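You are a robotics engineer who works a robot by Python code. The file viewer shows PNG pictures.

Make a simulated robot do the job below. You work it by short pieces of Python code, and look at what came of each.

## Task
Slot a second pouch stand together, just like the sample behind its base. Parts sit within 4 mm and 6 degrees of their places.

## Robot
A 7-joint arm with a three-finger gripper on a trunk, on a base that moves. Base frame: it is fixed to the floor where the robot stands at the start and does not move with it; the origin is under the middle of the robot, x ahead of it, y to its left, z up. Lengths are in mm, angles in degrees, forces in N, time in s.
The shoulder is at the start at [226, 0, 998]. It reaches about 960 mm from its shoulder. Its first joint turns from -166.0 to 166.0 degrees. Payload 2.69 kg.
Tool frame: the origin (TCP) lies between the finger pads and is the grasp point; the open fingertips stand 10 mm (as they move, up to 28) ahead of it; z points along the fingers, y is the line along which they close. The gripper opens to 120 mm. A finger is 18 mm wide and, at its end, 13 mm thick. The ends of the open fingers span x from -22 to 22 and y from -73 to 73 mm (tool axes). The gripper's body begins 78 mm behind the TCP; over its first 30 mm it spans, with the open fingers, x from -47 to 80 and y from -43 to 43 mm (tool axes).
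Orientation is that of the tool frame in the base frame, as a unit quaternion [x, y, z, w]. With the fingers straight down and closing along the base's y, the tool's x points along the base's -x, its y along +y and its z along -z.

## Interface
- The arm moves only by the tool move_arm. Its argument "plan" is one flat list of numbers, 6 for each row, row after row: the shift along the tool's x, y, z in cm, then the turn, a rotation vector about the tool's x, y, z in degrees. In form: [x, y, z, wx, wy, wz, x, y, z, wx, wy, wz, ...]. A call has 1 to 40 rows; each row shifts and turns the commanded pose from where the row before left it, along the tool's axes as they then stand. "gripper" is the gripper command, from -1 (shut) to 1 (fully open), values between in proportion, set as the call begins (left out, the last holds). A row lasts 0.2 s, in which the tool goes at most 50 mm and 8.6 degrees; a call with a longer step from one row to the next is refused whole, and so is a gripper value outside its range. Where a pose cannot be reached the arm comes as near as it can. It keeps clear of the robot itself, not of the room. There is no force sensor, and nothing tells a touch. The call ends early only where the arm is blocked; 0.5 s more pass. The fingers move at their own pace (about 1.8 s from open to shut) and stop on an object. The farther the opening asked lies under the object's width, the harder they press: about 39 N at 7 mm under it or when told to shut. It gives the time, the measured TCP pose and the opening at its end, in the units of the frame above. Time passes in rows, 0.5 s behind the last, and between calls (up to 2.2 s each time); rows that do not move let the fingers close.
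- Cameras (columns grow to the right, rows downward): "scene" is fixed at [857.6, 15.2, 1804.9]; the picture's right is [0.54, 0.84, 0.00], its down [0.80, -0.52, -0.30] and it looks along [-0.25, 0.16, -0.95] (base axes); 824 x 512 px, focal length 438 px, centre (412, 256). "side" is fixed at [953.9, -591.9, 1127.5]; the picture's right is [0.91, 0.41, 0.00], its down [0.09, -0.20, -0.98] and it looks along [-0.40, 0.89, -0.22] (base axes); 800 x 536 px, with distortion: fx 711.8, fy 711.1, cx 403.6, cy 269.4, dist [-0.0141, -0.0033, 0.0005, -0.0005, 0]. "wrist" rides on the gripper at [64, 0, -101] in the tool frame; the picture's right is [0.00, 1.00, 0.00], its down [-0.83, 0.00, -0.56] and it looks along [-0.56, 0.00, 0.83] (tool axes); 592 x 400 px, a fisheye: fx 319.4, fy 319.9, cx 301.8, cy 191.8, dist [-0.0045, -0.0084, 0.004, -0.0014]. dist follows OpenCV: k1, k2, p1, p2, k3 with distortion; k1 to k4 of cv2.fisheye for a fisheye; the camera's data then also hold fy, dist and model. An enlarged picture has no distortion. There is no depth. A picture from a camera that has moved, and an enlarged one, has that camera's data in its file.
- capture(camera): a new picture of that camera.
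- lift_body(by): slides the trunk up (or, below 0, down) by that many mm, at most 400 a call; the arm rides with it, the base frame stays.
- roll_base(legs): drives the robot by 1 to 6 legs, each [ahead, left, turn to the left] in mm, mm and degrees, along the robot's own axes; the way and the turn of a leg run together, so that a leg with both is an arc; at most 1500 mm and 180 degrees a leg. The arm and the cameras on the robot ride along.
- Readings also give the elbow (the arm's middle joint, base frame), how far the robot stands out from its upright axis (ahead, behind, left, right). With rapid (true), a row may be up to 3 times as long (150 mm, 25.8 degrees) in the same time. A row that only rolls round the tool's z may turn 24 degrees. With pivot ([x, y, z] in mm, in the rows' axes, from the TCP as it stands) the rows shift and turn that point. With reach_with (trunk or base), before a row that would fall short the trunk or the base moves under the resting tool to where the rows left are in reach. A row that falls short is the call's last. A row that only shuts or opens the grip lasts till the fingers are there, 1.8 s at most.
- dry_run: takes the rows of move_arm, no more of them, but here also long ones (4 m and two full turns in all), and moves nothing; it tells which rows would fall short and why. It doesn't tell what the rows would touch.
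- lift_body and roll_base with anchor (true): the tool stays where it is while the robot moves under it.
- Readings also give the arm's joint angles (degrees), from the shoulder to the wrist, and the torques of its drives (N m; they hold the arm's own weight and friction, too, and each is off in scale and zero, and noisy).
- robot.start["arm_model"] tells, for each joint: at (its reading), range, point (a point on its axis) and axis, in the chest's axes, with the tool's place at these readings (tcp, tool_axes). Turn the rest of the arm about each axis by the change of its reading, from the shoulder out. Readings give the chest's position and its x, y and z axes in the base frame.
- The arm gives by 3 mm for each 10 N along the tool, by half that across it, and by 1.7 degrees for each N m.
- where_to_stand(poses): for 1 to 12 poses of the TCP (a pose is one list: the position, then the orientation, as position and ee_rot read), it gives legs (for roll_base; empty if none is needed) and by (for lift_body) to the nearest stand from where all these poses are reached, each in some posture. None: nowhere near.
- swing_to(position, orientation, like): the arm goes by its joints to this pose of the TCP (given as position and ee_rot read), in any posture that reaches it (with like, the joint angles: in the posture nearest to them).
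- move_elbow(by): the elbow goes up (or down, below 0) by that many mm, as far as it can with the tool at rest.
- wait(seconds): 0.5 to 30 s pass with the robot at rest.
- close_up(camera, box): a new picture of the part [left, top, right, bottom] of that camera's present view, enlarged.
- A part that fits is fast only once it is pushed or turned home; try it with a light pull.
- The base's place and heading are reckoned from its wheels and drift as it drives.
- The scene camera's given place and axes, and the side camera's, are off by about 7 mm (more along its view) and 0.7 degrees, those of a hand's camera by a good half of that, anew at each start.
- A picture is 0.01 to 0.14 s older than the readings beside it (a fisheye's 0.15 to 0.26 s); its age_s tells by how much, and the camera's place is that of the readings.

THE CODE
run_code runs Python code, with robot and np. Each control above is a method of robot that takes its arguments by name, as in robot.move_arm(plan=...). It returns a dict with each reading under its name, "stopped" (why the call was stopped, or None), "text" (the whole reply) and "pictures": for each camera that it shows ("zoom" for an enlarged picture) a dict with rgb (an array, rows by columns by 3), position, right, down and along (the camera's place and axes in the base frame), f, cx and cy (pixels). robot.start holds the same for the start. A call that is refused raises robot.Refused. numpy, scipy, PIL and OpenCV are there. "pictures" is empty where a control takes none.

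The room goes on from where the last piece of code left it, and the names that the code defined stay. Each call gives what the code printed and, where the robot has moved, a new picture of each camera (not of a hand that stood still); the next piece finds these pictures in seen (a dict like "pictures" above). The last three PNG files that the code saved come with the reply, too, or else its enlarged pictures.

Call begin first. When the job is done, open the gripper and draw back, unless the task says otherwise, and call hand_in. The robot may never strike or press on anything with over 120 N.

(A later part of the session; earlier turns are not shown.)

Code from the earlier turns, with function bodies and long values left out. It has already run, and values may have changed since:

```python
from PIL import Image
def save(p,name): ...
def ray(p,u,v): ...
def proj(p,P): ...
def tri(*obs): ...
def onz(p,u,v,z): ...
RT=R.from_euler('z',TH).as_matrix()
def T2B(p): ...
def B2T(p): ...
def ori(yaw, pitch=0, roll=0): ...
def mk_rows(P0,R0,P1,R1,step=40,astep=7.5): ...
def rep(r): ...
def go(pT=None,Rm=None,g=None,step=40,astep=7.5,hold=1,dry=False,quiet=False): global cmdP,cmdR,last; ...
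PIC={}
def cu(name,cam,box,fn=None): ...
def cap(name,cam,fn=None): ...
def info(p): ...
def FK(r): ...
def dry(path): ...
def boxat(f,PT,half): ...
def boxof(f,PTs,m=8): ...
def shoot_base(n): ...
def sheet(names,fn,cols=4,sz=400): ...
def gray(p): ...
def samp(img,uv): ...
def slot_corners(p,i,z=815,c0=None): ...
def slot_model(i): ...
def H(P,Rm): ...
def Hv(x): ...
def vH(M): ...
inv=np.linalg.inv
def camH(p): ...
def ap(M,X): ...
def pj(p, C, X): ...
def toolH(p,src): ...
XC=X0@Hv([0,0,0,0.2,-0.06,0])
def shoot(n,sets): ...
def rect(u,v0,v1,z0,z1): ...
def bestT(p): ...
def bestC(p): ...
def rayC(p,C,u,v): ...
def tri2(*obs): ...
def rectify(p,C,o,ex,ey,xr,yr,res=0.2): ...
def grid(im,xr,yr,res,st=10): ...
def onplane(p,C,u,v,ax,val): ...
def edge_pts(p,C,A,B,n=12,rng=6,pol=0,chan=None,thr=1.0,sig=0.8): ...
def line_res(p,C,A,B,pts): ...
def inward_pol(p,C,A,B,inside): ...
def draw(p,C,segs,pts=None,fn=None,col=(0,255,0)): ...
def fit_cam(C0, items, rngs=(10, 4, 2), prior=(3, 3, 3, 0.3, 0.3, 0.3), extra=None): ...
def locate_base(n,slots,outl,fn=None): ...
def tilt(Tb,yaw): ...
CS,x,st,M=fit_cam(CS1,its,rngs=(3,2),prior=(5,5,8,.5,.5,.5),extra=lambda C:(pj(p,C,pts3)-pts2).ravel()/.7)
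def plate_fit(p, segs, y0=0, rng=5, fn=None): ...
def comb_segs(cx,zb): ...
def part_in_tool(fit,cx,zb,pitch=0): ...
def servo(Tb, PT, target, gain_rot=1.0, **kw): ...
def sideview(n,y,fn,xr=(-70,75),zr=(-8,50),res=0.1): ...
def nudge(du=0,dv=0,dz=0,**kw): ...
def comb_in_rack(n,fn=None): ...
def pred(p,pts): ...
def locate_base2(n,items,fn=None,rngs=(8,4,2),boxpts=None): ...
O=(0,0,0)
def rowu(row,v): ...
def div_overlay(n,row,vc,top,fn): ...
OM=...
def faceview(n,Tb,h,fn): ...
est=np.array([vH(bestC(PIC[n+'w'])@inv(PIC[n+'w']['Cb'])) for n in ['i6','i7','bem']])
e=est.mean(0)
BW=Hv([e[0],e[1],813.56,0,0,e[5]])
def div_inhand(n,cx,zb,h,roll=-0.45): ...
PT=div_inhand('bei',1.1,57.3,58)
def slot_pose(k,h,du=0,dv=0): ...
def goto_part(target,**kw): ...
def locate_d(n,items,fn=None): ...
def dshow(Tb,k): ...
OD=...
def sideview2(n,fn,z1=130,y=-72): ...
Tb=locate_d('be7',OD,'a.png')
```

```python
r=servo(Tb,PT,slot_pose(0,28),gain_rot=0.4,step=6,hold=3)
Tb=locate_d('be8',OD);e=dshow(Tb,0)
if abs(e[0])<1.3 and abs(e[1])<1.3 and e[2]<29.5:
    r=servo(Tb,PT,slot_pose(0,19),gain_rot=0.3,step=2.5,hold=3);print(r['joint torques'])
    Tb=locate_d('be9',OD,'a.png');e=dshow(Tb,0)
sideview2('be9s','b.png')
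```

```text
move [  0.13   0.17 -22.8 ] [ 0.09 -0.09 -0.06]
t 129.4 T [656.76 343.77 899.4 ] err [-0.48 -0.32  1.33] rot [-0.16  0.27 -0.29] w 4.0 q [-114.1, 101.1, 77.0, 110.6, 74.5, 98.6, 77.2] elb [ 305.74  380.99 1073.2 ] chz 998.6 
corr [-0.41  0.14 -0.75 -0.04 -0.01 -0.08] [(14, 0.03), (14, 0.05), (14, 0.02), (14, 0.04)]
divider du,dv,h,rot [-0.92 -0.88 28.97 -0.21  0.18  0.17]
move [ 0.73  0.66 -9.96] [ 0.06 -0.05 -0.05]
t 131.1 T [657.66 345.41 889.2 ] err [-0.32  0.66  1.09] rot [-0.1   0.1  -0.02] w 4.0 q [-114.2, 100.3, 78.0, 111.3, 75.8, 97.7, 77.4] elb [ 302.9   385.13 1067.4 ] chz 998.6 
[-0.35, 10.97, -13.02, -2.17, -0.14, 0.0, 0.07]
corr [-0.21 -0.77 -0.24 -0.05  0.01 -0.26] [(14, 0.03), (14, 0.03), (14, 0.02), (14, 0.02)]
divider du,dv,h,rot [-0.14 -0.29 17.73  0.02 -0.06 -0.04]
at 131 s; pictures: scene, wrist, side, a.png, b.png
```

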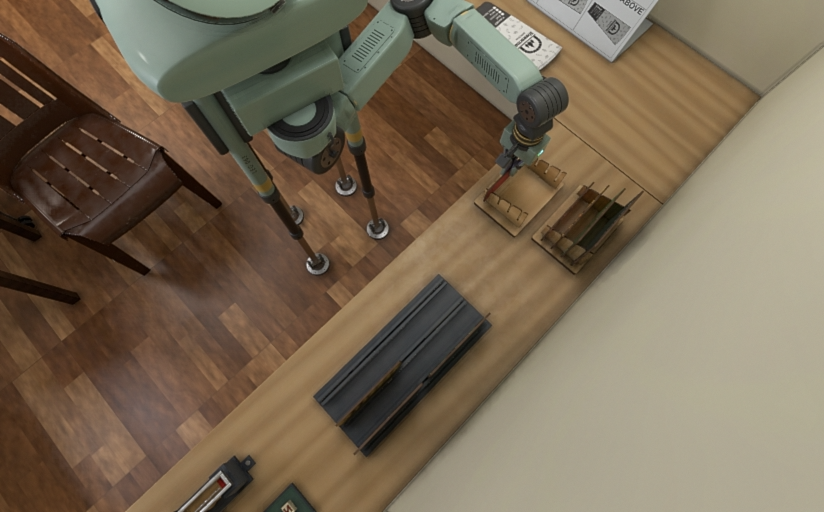

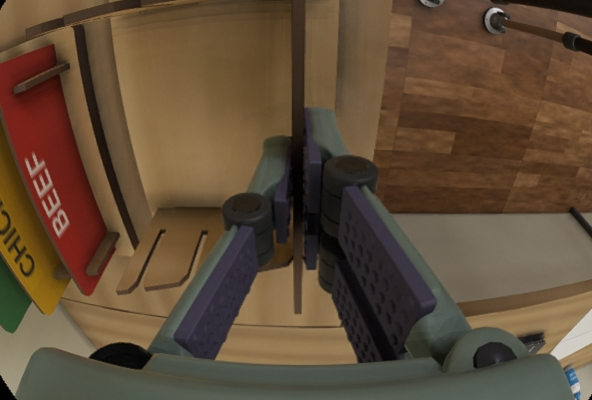

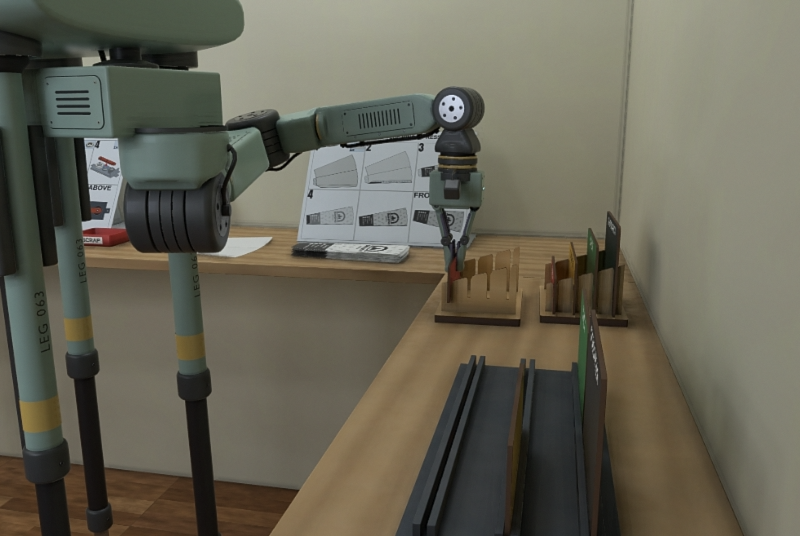

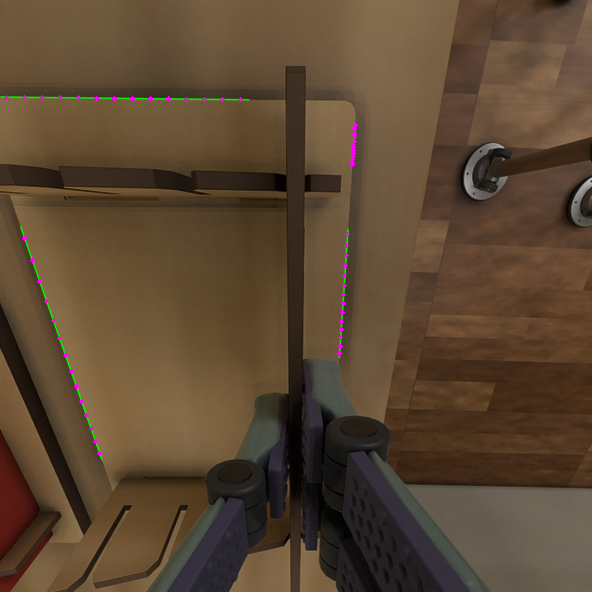

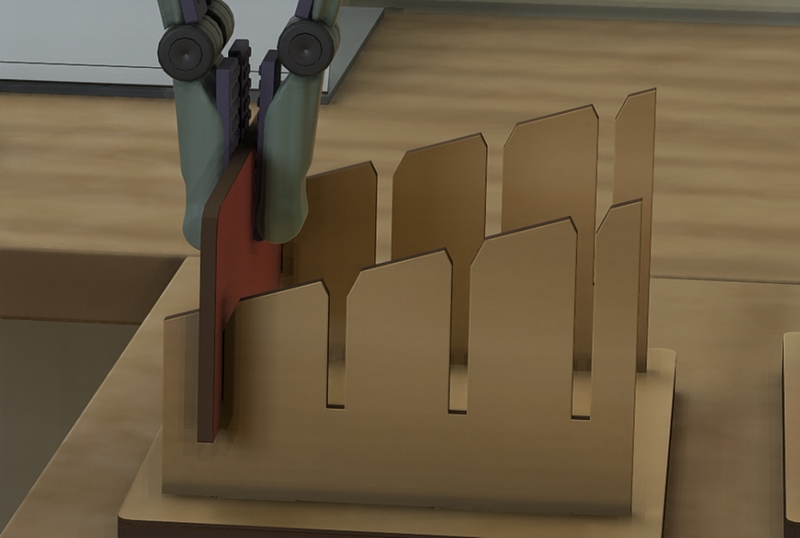

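```python
r=nudge(0,0,-10,step=2.5,hold=2);print(r['joint torques'])
Tb=locate_d('be10',OD);e=dshow(Tb,0)
if e[2]<10:
    r=nudge(0,0,-e[2]-3,step=2,hold=3);print(r['joint torques'])
    Tb=locate_d('be11',OD,'a.png');e=dshow(Tb,0)
sideview2('be11s','b.png')
```

```text
t 132.4 T [659.13 344.66 879.1 ] err [ 1.15 -0.09  0.99] rot [-0.1   0.1  -0.02] w 4.0 q [-114.2, 99.6, 79.0, 111.6, 76.8, 97.0, 77.3] elb [ 304.03  384.26 1066.1 ] chz 998.6 
[-0.31, 11.28, -13.16, -2.46, -0.06, -0.02, 0.08]
corr [ 0.12 -0.34 -0.08 -0.04  0.01 -0.26] [(14, 0.02), (14, 0.02), (14, 0.01), (13, 0.03)]
divider du,dv,h,rot [ 0.22  0.4   7.85  0.01 -0.05  0.01]
t 134.3 T [658.62 343.34 871.3 ] err [ 0.64 -1.41  4.04] rot [ 0.06  0.12 -0.02] w 4.0 q [-114.3, 99.0, 79.8, 112.1, 77.7, 96.4, 77.2] elb [ 304.43  385.09 1058.9 ] chz 998.7 
[-0.76, 9.79, -9.11, -1.33, -0.11, -0.08, 0.09]
corr [ 0.12  0.3  -0.69 -0.07 -0.02 -0.31] [(14, 0.03), (14, 0.04), (12, 0.02), (12, 0.04)]
divider du,dv,h,rot [ 0.2   0.4  -0.42  0.08 -0.19  0.01]
at 134 s; pictures: scene, wrist, side, a.png, b.png
```

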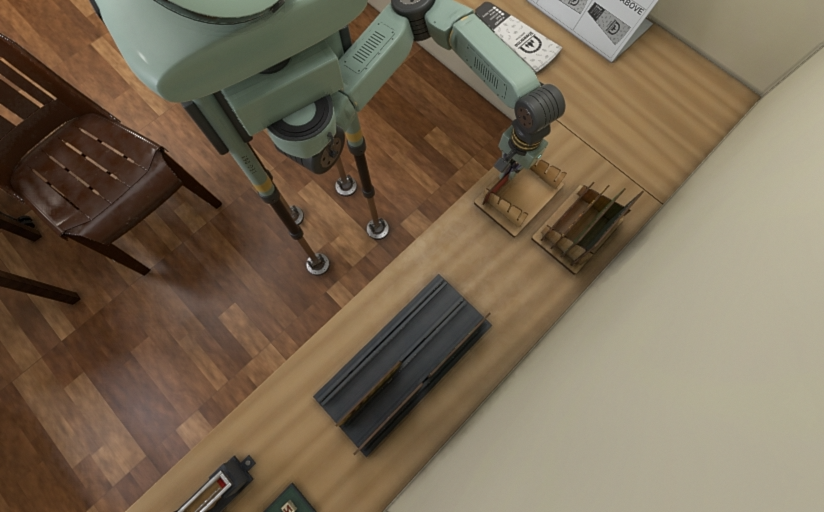

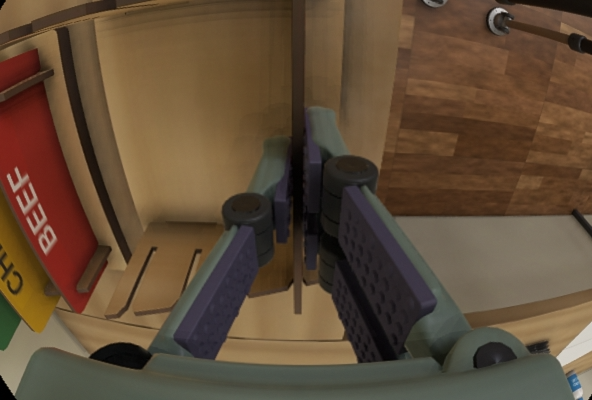

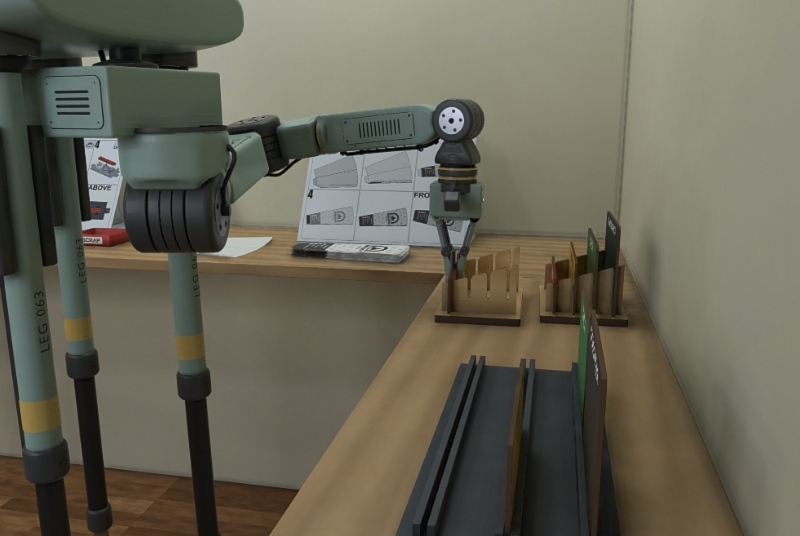

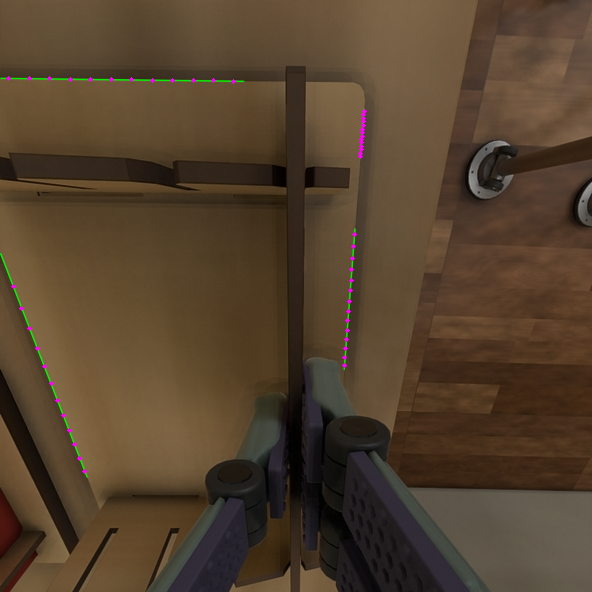

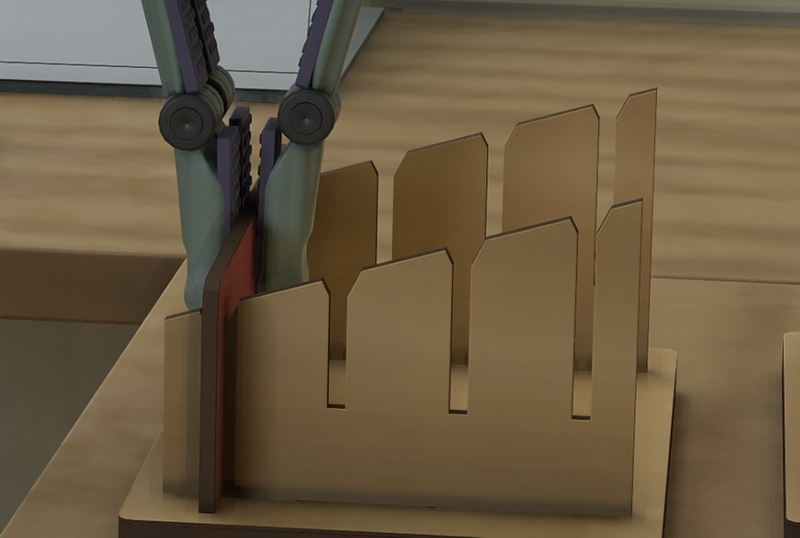

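```python
r=nudge(0,0,2.5,step=1.5,hold=1)
r=go(g=-0.73,hold=5)
r=nudge(0,0,40,step=15,hold=0)
r=go([665,344,985],g=-0.5,hold=1)
sideview2('be12s','b.png')
r=go([720,50,1000],ori(268.9))
r=go([rowu(1,-239.5),-239.5,1000])
r=go([rowu(1,-239.5),-239.5,940],hold=4,step=25)
p=div_overlay('ch1',1,-239.5,894.3,'a.png')
```

```text
t 135.0 T [658.62 343.34 871.4 ] err [ 0.64 -1.41  1.64] rot [-0.1   0.1  -0.02] w 4.0 q [-114.3, 99.1, 79.8, 112.1, 77.6, 96.4, 77.2] elb [ 304.43  385.09 1058.9 ] chz 998.5 
t 136.6 T [658.62 343.34 871.4 ] err [ 0.64 -1.41  1.64] rot [-0.1   0.1  -0.02] w 16.0 q [-114.3, 99.1, 79.8, 112.1, 77.6, 96.4, 77.2] elb [ 302.6   388.28 1064.9 ] chz 998.6 
t 137.7 T [658.6  344.17 909.6 ] err [ 0.63 -0.59 -0.16] rot [-0.1   0.1  -0.02] w 16.0 q [-113.9, 101.8, 76.0, 109.9, 73.9, 99.3, 77.7] elb [ 306.21  383.03 1083.  ] chz 998.5 
t 138.7 T [664.68 343.38 985.8 ] err [-0.32 -0.62  0.8 ] rot [-0.1   0.1  -0.02] w 30.1 q [-111.7, 108.0, 70.4, 102.9, 67.4, 104.5, 79.3] elb [ 321.94  374.27 1119.7 ] chz 998.1 
t 141.0 T [ 720.9    50.32 1001.9 ] err [0.9  0.32 1.9 ] rot [ 0.    0.   -0.44] w 30.1 q [-79.6, 111.8, 65.1, 114.3, 59.4, 101.8, 35.0] elb [ 497.88  323.7  1149.9 ] chz 998.1 
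t 143.1 T [ 783.16 -240.54 1000.7 ] err [ 2.2  -1.04  0.7 ] rot [0.14 0.18 0.04] w 30.1 q [-29.2, 114.4, 79.4, 86.8, 65.8, 100.8, 16.0] elb [ 663.16   89.21 1153.5 ] chz 998.0 
t 144.5 T [ 782.74 -239.72  941.3 ] err [ 1.77 -0.22  1.3 ] rot [0.14 0.18 0.04] w 30.1 q [-30.7, 110.3, 82.8, 92.6, 69.3, 95.7, 14.0] elb [ 668.13  101.81 1128.  ] chz 998.0 
tool [ 781.8  -239.64  940.79]
at 145 s; pictures: scene, wrist, side, b.png, a.png
```

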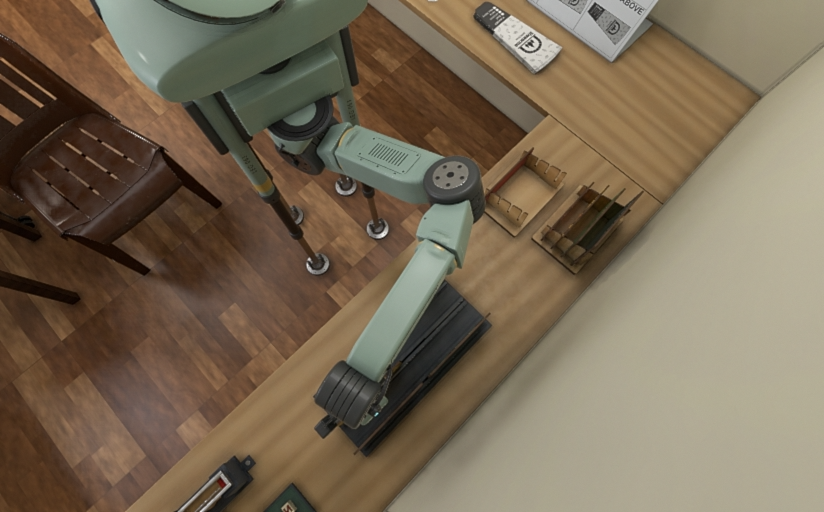

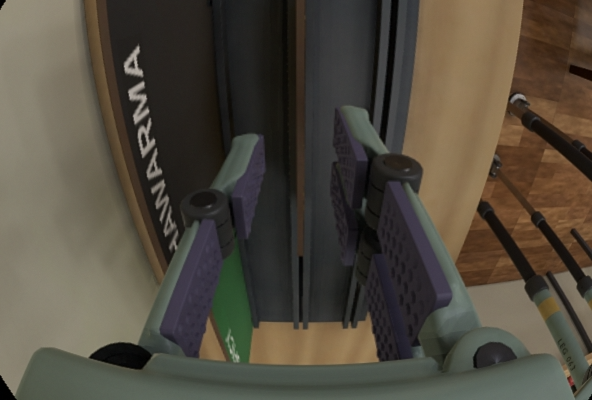

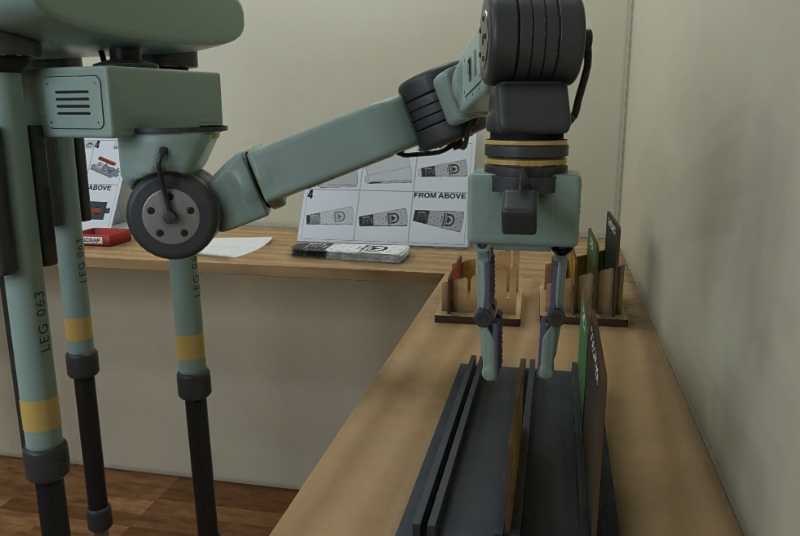

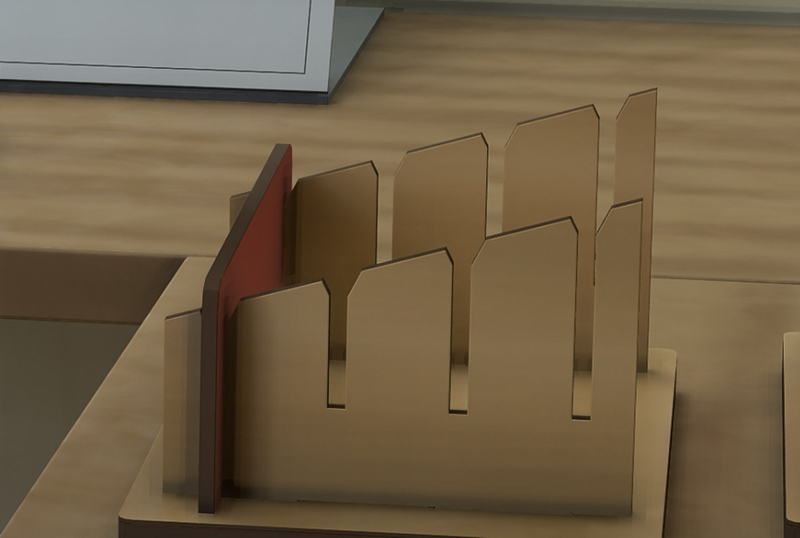

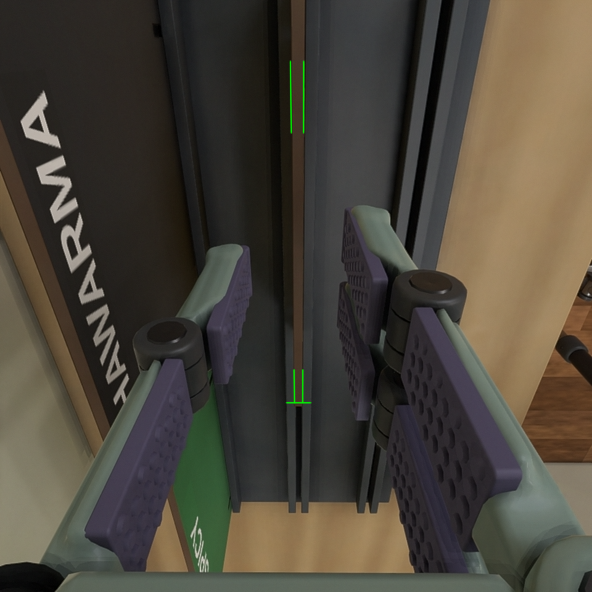

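```python
r=go([rowu(1,-239.5)-0.3,-239.5,891],hold=4,step=25)
p=div_overlay('ch2',1,-239.5,894.3,'a.png')
r=go(g=-1,hold=6)
assert 3<r['width']<5
r=nudge(0,0,25,step=8,hold=1)
r=go([rowu(1,-239.5),-239.5,960],step=25,hold=1)
r=go([700,60,1000],ori(270))
r=go([690,300,1003],ori(325))
r=go([690,345,1000],ori(360.4),hold=4)
OM2=[((69.5,-60,0),(69.5,-12,0),O),((69.5,12,0),(69.5,60,0),O),((-62.4,-90,0),(-62.4,-80,0),O),((-62.4,80,0),(-62.4,90,0),O),((-35,-95.95,0),(0,-95.95,0),O),((-35,95.95,0),(0,95.95,0),O)]
Tb=locate_base2('chm',OM2,'c.png',rngs=(5,3,2));print(Tb[:3,3],tilt(Tb,0),(inv(BW)@bestT(PIC['chmw']))[:3,3])
p,Ct=faceview('chms',Tb,84,'b.png')
```

```text
t 145.8 T [ 782.89 -237.71  894.7 ] err [2.23 1.79 3.7 ] rot [0.14 0.18 0.04] w 30.1 q [-31.6, 107.1, 86.1, 96.2, 72.7, 91.7, 12.8] elb [ 675.43  108.54 1108.1 ] chz 998.0 
tool [ 781.87 -237.87  892.96]
t 148.2 T [ 782.8  -237.68  894.6 ] err [2.13 1.82 3.6 ] rot [0.14 0.18 0.04] w 4.1 q [-31.6, 107.0, 86.1, 96.1, 72.7, 91.7, 12.7] elb [ 676.37  109.97 1107.3 ] chz 998.0 
t 149.4 T [ 782.8  -239.43  917.8 ] err [2.14 0.07 1.8 ] rot [0.14 0.18 0.04] w 4.1 q [-31.2, 108.7, 84.4, 94.6, 70.9, 93.6, 13.3] elb [ 674.58  105.76 1116.4 ] chz 998.0 
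t 150.1 T [ 781.69 -239.38  964.  ] err [0.72 0.12 4.  ] rot [0.14 0.18 0.13] w 4.1 q [-30.6, 111.9, 81.3, 91.1, 67.9, 97.4, 14.6] elb [ 665.2    98.49 1139.4 ] chz 998.0 
t 152.4 T [ 700.05   60.06 1004.7 ] err [0.05 0.06 4.7 ] rot [ 0.09 -0.07  0.25] w 4.1 q [-81.4, 108.3, 61.2, 117.5, 59.6, 105.2, 32.3] elb [ 491.55  334.09 1128.2 ] chz 997.7 
t 154.5 T [ 687.18  299.49 1002.  ] err [-2.82 -0.51 -1.  ] rot [-0.09  0.13  0.15] w 4.1 q [-107.0, 109.7, 68.6, 103.7, 64.9, 104.7, 18.6] elb [ 348.96  370.81 1131.5 ] chz 998.6 
t 156.3 T [ 689.74  345.7  1000.4 ] err [-0.26  0.7   0.4 ] rot [-0.14  0.21  0.19] w 4.1 q [-108.5, 111.1, 71.9, 97.9, 65.9, 103.5, -8.8] elb [ 342.77  365.77 1138.9 ] chz 997.1 
corr [ 0.39  0.82  0.9  -0.02  0.04 -0.28] [(14, 0.04), (14, 0.04), (0, None), (0, None), (14, 0.03), (14, 0.03)]
[-11.02   1.37 186.8 ] [ 0.02 -0.21  0.03] [ -9.8    1.83 187.08]
at 156 s; pictures: scene, wrist, side, a.png, c.png, b.png
```

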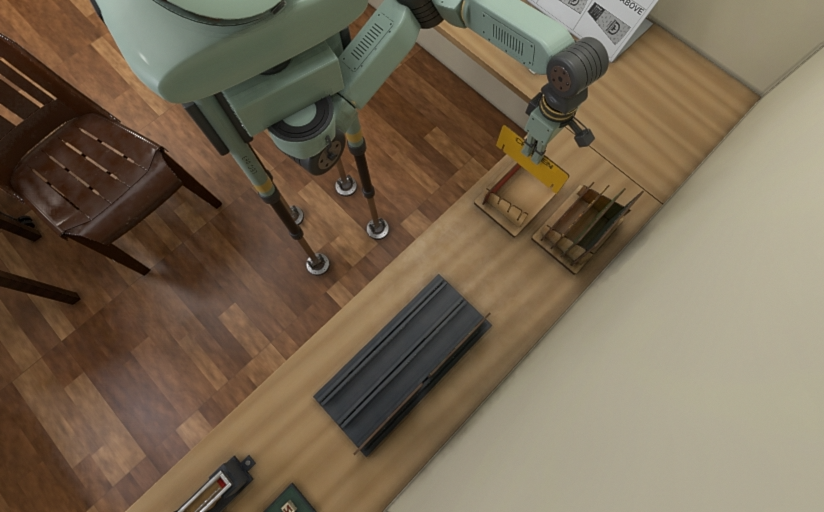

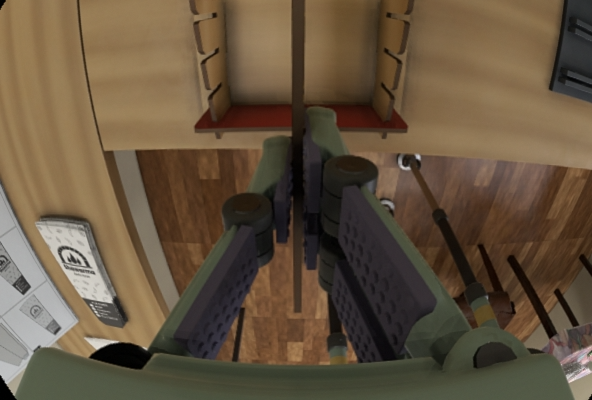

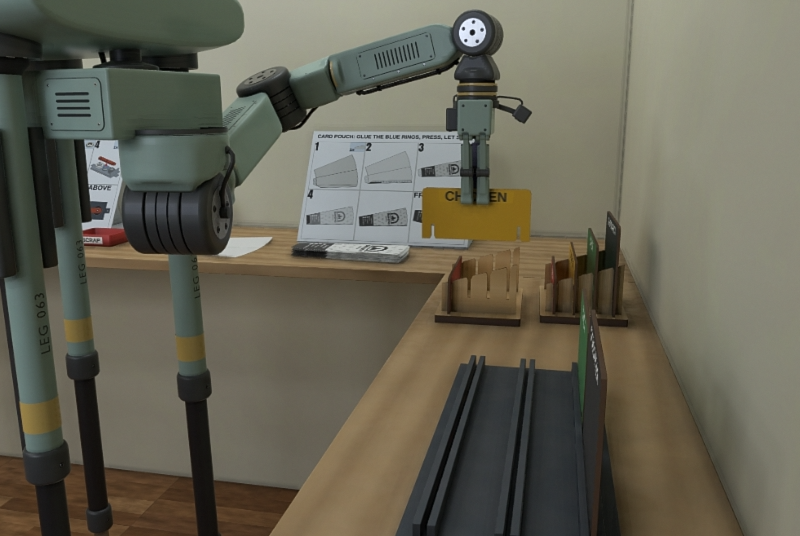

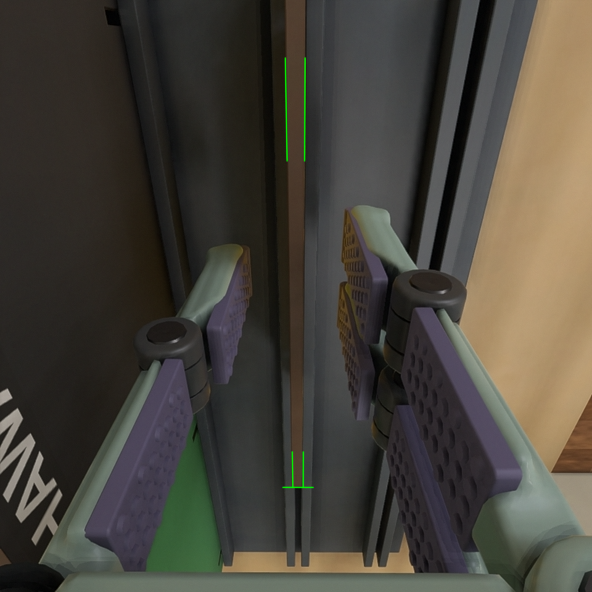

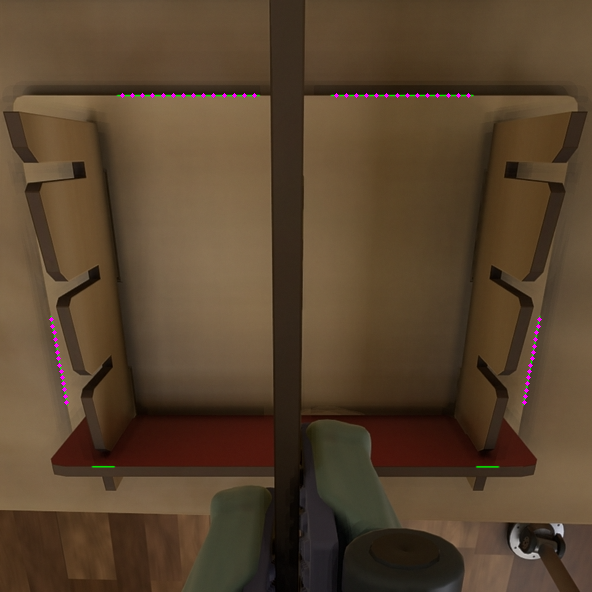

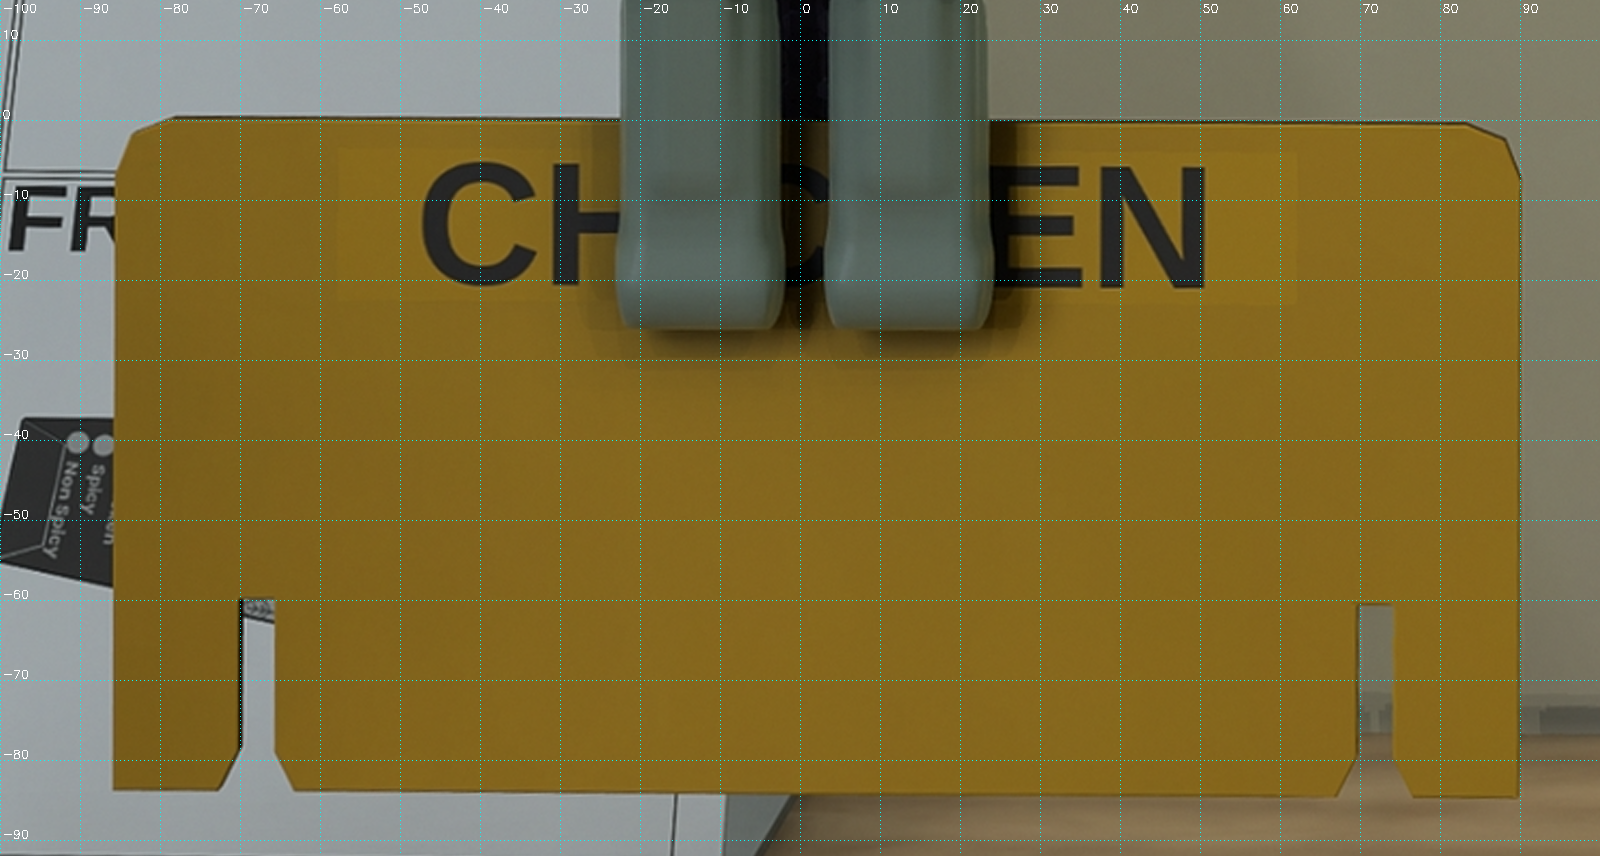

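```python
est=np.array([vH(bestC(PIC[n+'w'])@inv(PIC[n+'w']['Cb'])) for n in ['be10','be11','chm']]);print(est)
e=est.mean(0);BW=Hv([e[0],e[1],813.56,0,0,e[5]]);print(vH(BW))
PT=div_inhand('chi',1.1,83.9,84)@Hv([0,0,0,0,0.3,0])
r=goto_part(slot_pose(1,103))
r=goto_part(slot_pose(1,66),step=20,hold=4)
OD1=[((-62.4,-90,0),(-62.4,-80,0),O),((69.5,-58,0),(69.5,55,0),O),((5,-95.95,0),(62,-95.95,0),O),((-55,-95.95,0),(-25,-95.95,0),O)]
Tb=locate_d('ch6',OD1,'a.png');dshow(Tb,1)
sideview2('ch6s','b.png')
```

```text
[[699.48 343.72 813.54  -0.04   0.14   0.2 ]
 [699.39 343.41 812.61  -0.08   0.18   0.17]
 [700.78 343.69 813.85  -0.12  -0.02   0.16]]
[699.88 343.61 813.56   0.     0.     0.18]
[[ 55.    -0.1   -1.31   2.78   0.73   4.09]
 [ 42.    -0.1   -1.42   2.67   0.62   4.09]
 [-60.5   -0.1   -2.25   1.74  -0.25   3.98]
 [-72.    -0.1   -2.33   1.64  -0.35   3.97]]
plane 0.26365312546737657 [ 0.49 -0.45]
t 159.1 T [688.99 345.57 999.9 ] err [ 0.15  0.46 -0.55] rot [ 0.18 -0.08  0.18] w 4.1 q [-107.4, 108.7, 70.4, 97.6, 67.8, 106.0, 80.0] elb [ 346.79  369.87 1123.5 ] chz 997.9 
t 160.4 T [687.56 345.59 964.4 ] err [-1.28  0.48  0.95] rot [ 0.18 -0.08  0.02] w 4.1 q [-108.3, 105.9, 72.9, 101.1, 70.4, 103.3, 78.9] elb [ 340.86  378.83 1106.6 ] chz 997.9 
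corr [-0.45 -0.06 -0.13  0.   -0.05  0.07] [(14, 0.02), (14, 0.01), (14, 0.03), (14, 0.03)]
divider du,dv,h,rot [ 0.38  1.09 66.54  0.11 -0.15 -0.06]
at 160 s; pictures: scene, wrist, side, a.png, b.png
```

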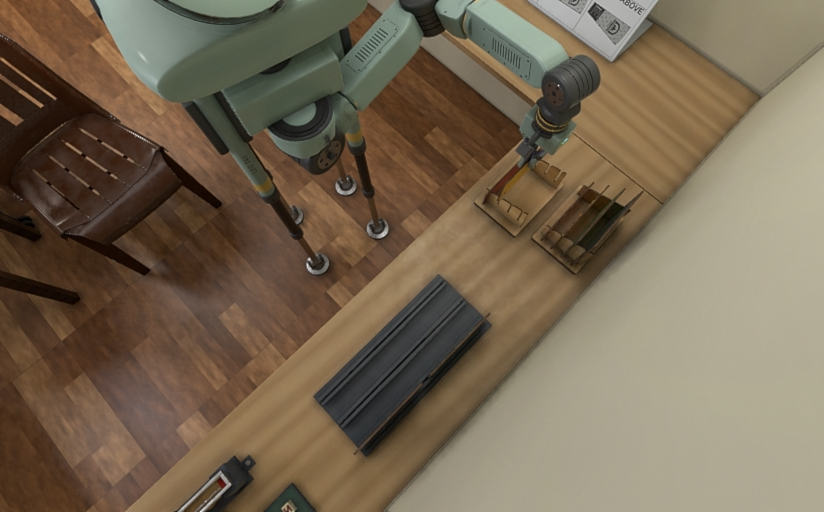

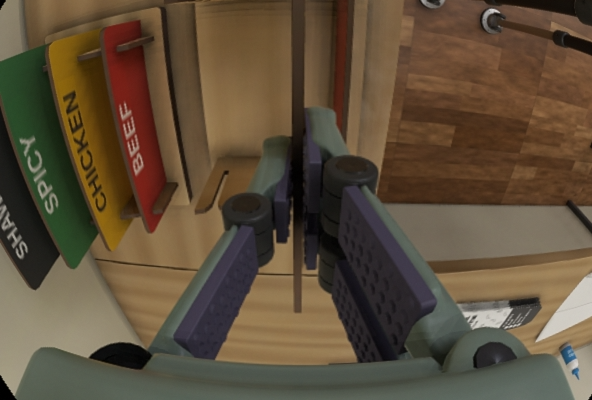

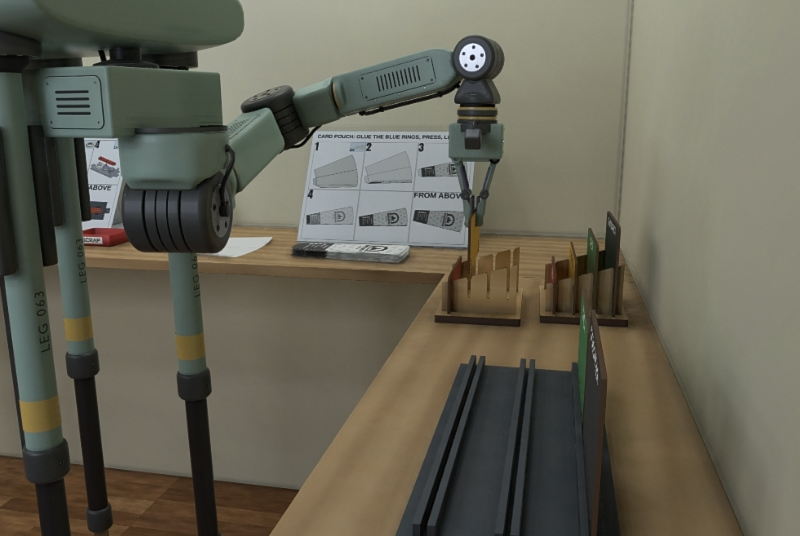

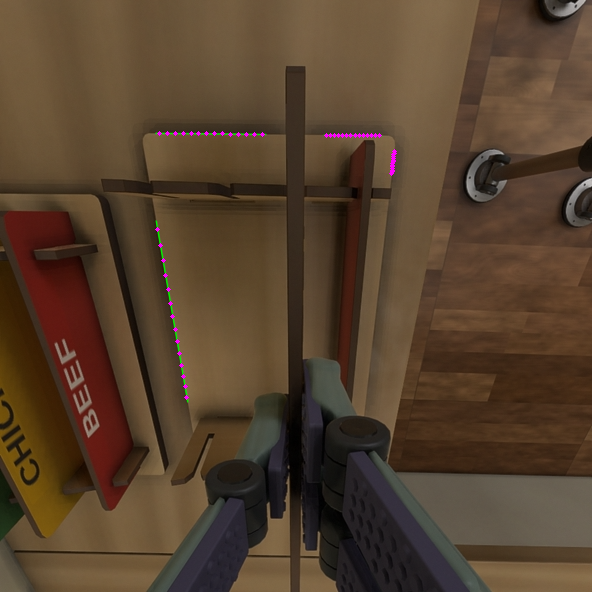

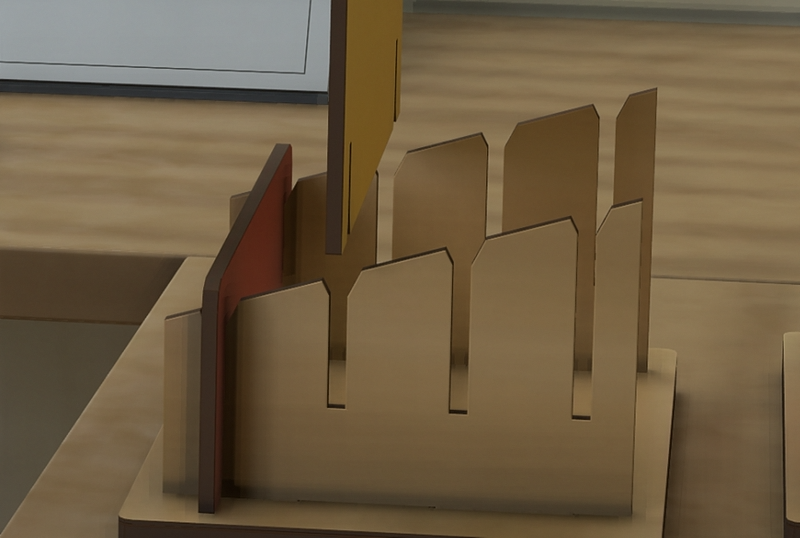

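```python
def insert(n,k,Tb,hs,items):
    for j,h in enumerate(hs):
        e0=vH(inv(Hv([3.7-45+30*k,0,0,0,0,0]))@Tb@PT@Hv([0,0,0,0,0,90]))
        tgt=slot_pose(k,h,du=0.35*e0[0],dv=0.35*e0[1])
        r=servo(Tb,PT,tgt,gain_rot=0.3,step=3.5,hold=3)
        Tb=locate_d(n+'x%d'%j,items,'a.png');e=dshow(Tb,k);print('  torq',r['joint torques'])
        if r['stopped'] or e[2]>h+2.2 or max(abs(e[0]),abs(e[1]))>1.6:
            print('HALT');return Tb,False
    return Tb,True
Tb,ok=insert('ch',1,Tb,[57,47,36,26,17,8],OD1)
sideview2('ch7s','b.png')
```

```text
move [-0.03 -0.55 -9.55] [-0.03  0.04  0.02]
t 161.7 T [687.74 345.45 954.5 ] err [-1.08  0.89  0.59] rot [ 0.23 -0.12  0.03] w 4.1 q [-108.5, 105.1, 73.5, 102.0, 71.1, 102.6, 78.6] elb [ 339.7   375.61 1101.4 ] chz 997.9 
corr [-0.28  0.02 -0.18 -0.   -0.04  0.08] [(14, 0.02), (14, 0.02), (14, 0.02), (14, 0.03)]
divider du,dv,h,rot [ 0.22  0.62 57.03  0.08 -0.17 -0.07]
  torq [-0.37, 12.38, -12.95, -2.87, -0.12, 0.0, 0.09]
move [  0.11  -0.29 -10.03] [-0.02  0.05  0.02]
t 163.0 T [687.71 345.76 943.3 ] err [-1.22  1.49 -0.57] rot [-0.1   0.3  -0.11] w 4.1 q [-108.3, 104.4, 74.5, 102.4, 71.6, 102.1, 78.4] elb [ 342.27  382.3  1094.5 ] chz 997.9 
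corr [-0.69  0.04 -0.32 -0.   -0.07  0.14] [(14, 0.03), (14, 0.01), (14, 0.02), (14, 0.02)]
divider du,dv,h,rot [ 0.52 -0.35 46.63 -0.29  0.24 -0.06]
  torq [-0.5, 11.89, -13.01, -2.65, -0.13, -0.02, 0.07]
move [ -0.69  -0.2  -10.62] [ 0.09 -0.07  0.02]
t 164.5 T [688.45 344.97 932.1 ] err [ 0.22  0.9  -1.15] rot [-0.18  0.39 -0.09] w 4.1 q [-108.6, 103.5, 75.3, 103.5, 72.5, 101.2, 78.1] elb [ 340.13  384.13 1090.6 ] chz 997.9 
corr [-0.17 -0.34  0.37 -0.02 -0.04  0.13] [(14, 0.03), (14, 0.03), (14, 0.03), (14, 0.02)]
divider du,dv,h,rot [-0.29 -0.88 34.83 -0.28  0.22 -0.06]
  torq [-0.21, 12.23, -12.91, -2.55, -0.13, 0.06, 0.09]
move [-0.14  0.16 -8.82] [ 0.09 -0.07  0.02]
t 165.8 T [687.92 344.48 924.7 ] err [-0.16  0.25  0.27] rot [ 0.07 -0.06  0.09] w 4.1 q [-109.0, 102.9, 75.9, 104.7, 73.5, 100.2, 77.7] elb [ 339.08  384.48 1089.5 ] chz 997.9 
corr [-0.43 -0.4  -0.03  0.01 -0.03  0.02] [(14, 0.03), (14, 0.01), (14, 0.02), (14, 0.04)]
divider du,dv,h,rot [ 0.18 -0.93 26.7   0.14 -0.16 -0.05]
  torq [-0.24, 11.63, -13.25, -2.72, -0.17, 0.0, 0.06]
move [ 0.1   0.82 -9.71] [-0.04  0.05  0.02]
t 167.1 T [687.2  344.44 914.8 ] err [-0.99 -0.6   0.08] rot [ 0.11 -0.1   0.11] w 4.1 q [-109.2, 102.1, 76.7, 105.3, 74.4, 99.5, 77.7] elb [ 333.68  385.11 1079.8 ] chz 997.9 
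corr [-0.36 -0.41  0.47 -0.   -0.01  0.02] [(14, 0.02), (14, 0.02), (14, 0.03), (11, 0.02)]
divider du,dv,h,rot [-0.17  0.02 16.45  0.15 -0.16 -0.06]
  torq [-0.57, 11.74, -13.11, -2.87, -0.14, 0.03, 0.1]
move [ 0.35  0.21 -8.46] [-0.05  0.05  0.02]
t 168.4 T [687.8  344.82 907.3 ] err [-0.74 -0.44  1.04] rot [ 0.16 -0.15  0.12] w 4.1 q [-109.3, 101.5, 77.4, 105.8, 75.1, 98.9, 77.5] elb [ 335.77  383.91 1078.6 ] chz 997.9 
corr [-0.3  -0.5   0.13  0.01 -0.04  0.04] [(14, 0.02), (14, 0.01), (14, 0.02), (11, 0.04)]
divider du,dv,h,rot [ 0.09 -0.13  8.58  0.12 -0.17 -0.05]
  torq [-0.52, 11.62, -13.3, -2.13, -0.08, -0.1, 0.07]
at 168 s; pictures: scene, wrist, side, a.png, b.png
```

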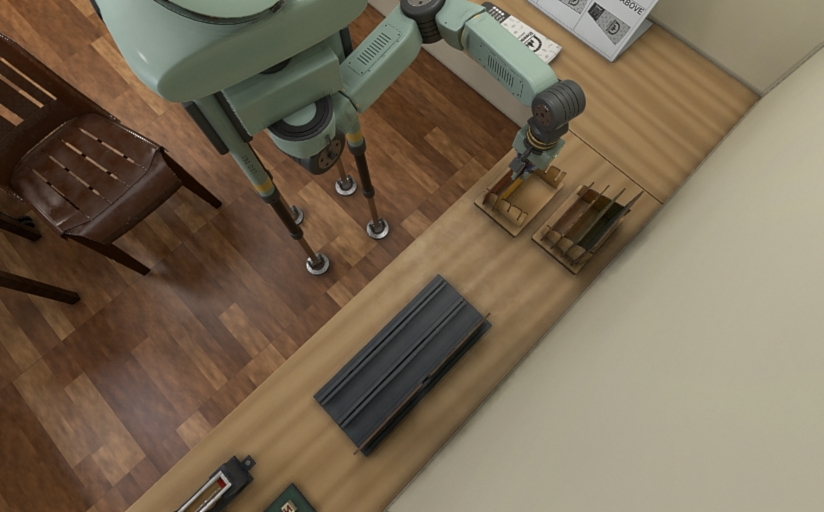

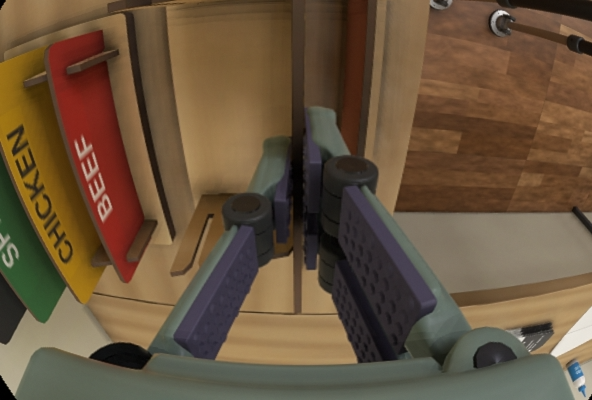

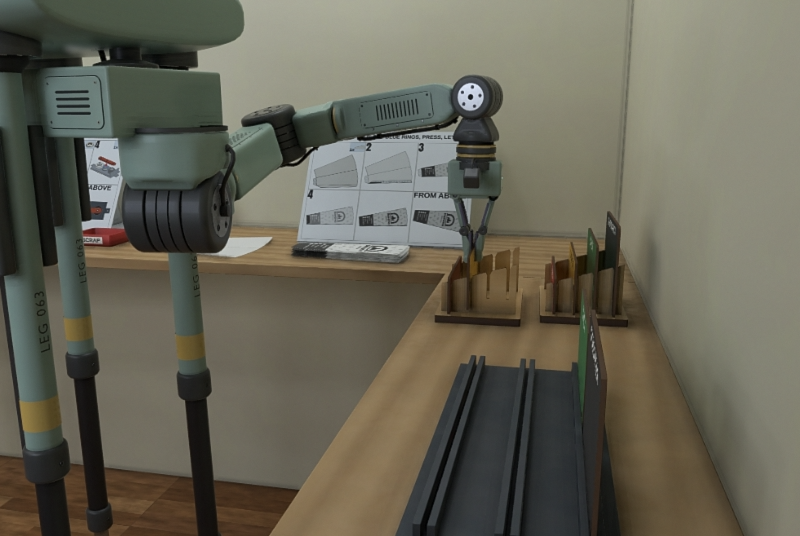

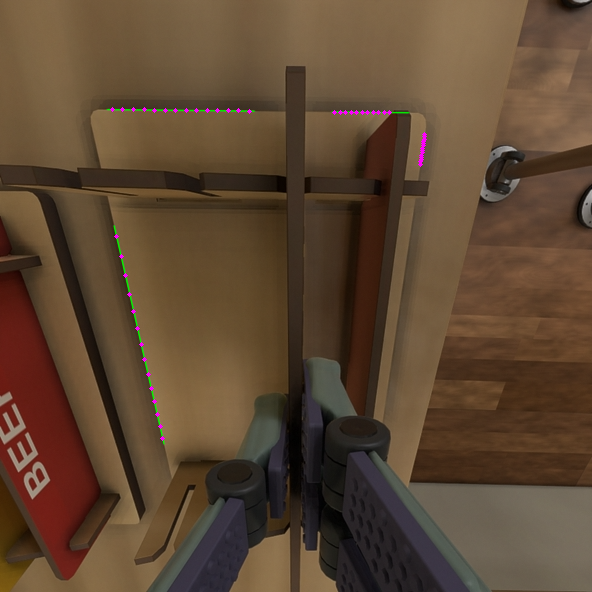

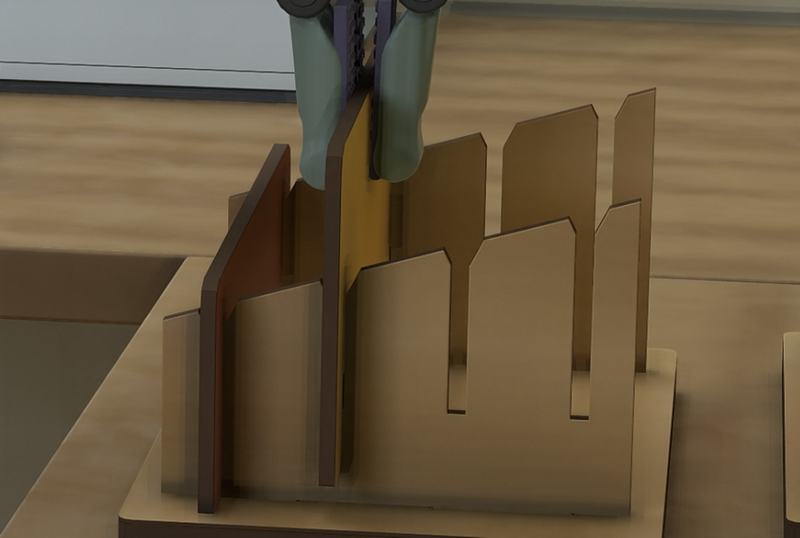

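```python
def seat(n,k,Tb,items,up=40):
    e=dshow(Tb,k)
    r=nudge(0,0,-e[2]-3,step=2,hold=3);print(r['joint torques'])
    Tb=locate_d(n+'st',items,'a.png');e=dshow(Tb,k)
    if e[2]>1.0: print('NOT SEATED');return Tb,False
    r=nudge(0,0,2.5,step=1.5,hold=1)
    r=go(g=-0.73,hold=5)
    r=nudge(0,0,up,step=15,hold=1)
    return Tb,True
Tb,ok=seat('ch',1,Tb,OD1)
sideview2('ch8s','b.png')
sc=PIC['scf']
print([B2T(onz(sc,*q,803)) for q in [(663,204),(387,512),(525,358)]])
dry([([690,344,1000],ori(270)),([760,100,1000],ori(268.9)),([846.6,-44.7,1000],ori(268.9)),([846.6,-44.7,918],ori(268.9)),([846.6,-44.7,1000],ori(268.9)),([720,120,1030],ori(270)),([690,345,1030],ori(360)),([718,345,1030],ori(270)),([718,345,922],ori(270))])
```

```text
divider du,dv,h,rot [ 0.09 -0.13  8.58  0.12 -0.17 -0.05]
t 170.3 T [688.56 345.46 897.1 ] err [0.02 0.21 2.42] rot [ 0.32 -0.13  0.12] w 4.1 q [-109.4, 100.9, 78.2, 106.2, 75.9, 98.3, 77.4] elb [ 332.99  386.09 1076.8 ] chz 998.0 
[-0.54, 10.42, -10.62, -0.76, -0.44, 0.2, -0.04]
corr [-0.35  0.32 -1.35  0.01 -0.04  0.04] [(14, 0.02), (14, 0.01), (14, 0.02), (13, 0.05)]
divider du,dv,h,rot [ 0.42  0.4   0.02  0.14 -0.23 -0.01]
t 171.1 T [688.75 344.5  898.2 ] err [ 0.21 -0.76  1.02] rot [0.05 0.08 0.12] w 4.1 q [-109.1, 101.0, 78.3, 105.9, 75.7, 98.5, 77.4] elb [ 336.28  386.56 1076.3 ] chz 997.9 
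t 173.1 T [688.67 344.61 898.3 ] err [ 0.14 -0.64  1.12] rot [0.05 0.08 0.12] w 16.0 q [-109.1, 101.0, 78.2, 105.9, 75.7, 98.5, 77.4] elb [ 336.28  386.56 1076.3 ] chz 997.9 
t 174.1 T [688.27 344.2  936.8 ] err [-0.27 -1.06 -0.38] rot [0.05 0.08 0.12] w 16.0 q [-108.7, 104.4, 75.4, 103.2, 71.9, 100.9, 78.3] elb [ 338.19  381.5  1096.3 ] chz 999.4 
[array([969.77, 584.47, 803.  ]), array([ 960.12, -374.7 ,  803.  ]), array([964.44,  54.98, 803.  ])]
18 every row is in reach
at 174 s; pictures: scene, wrist, side, a.png, b.png
```

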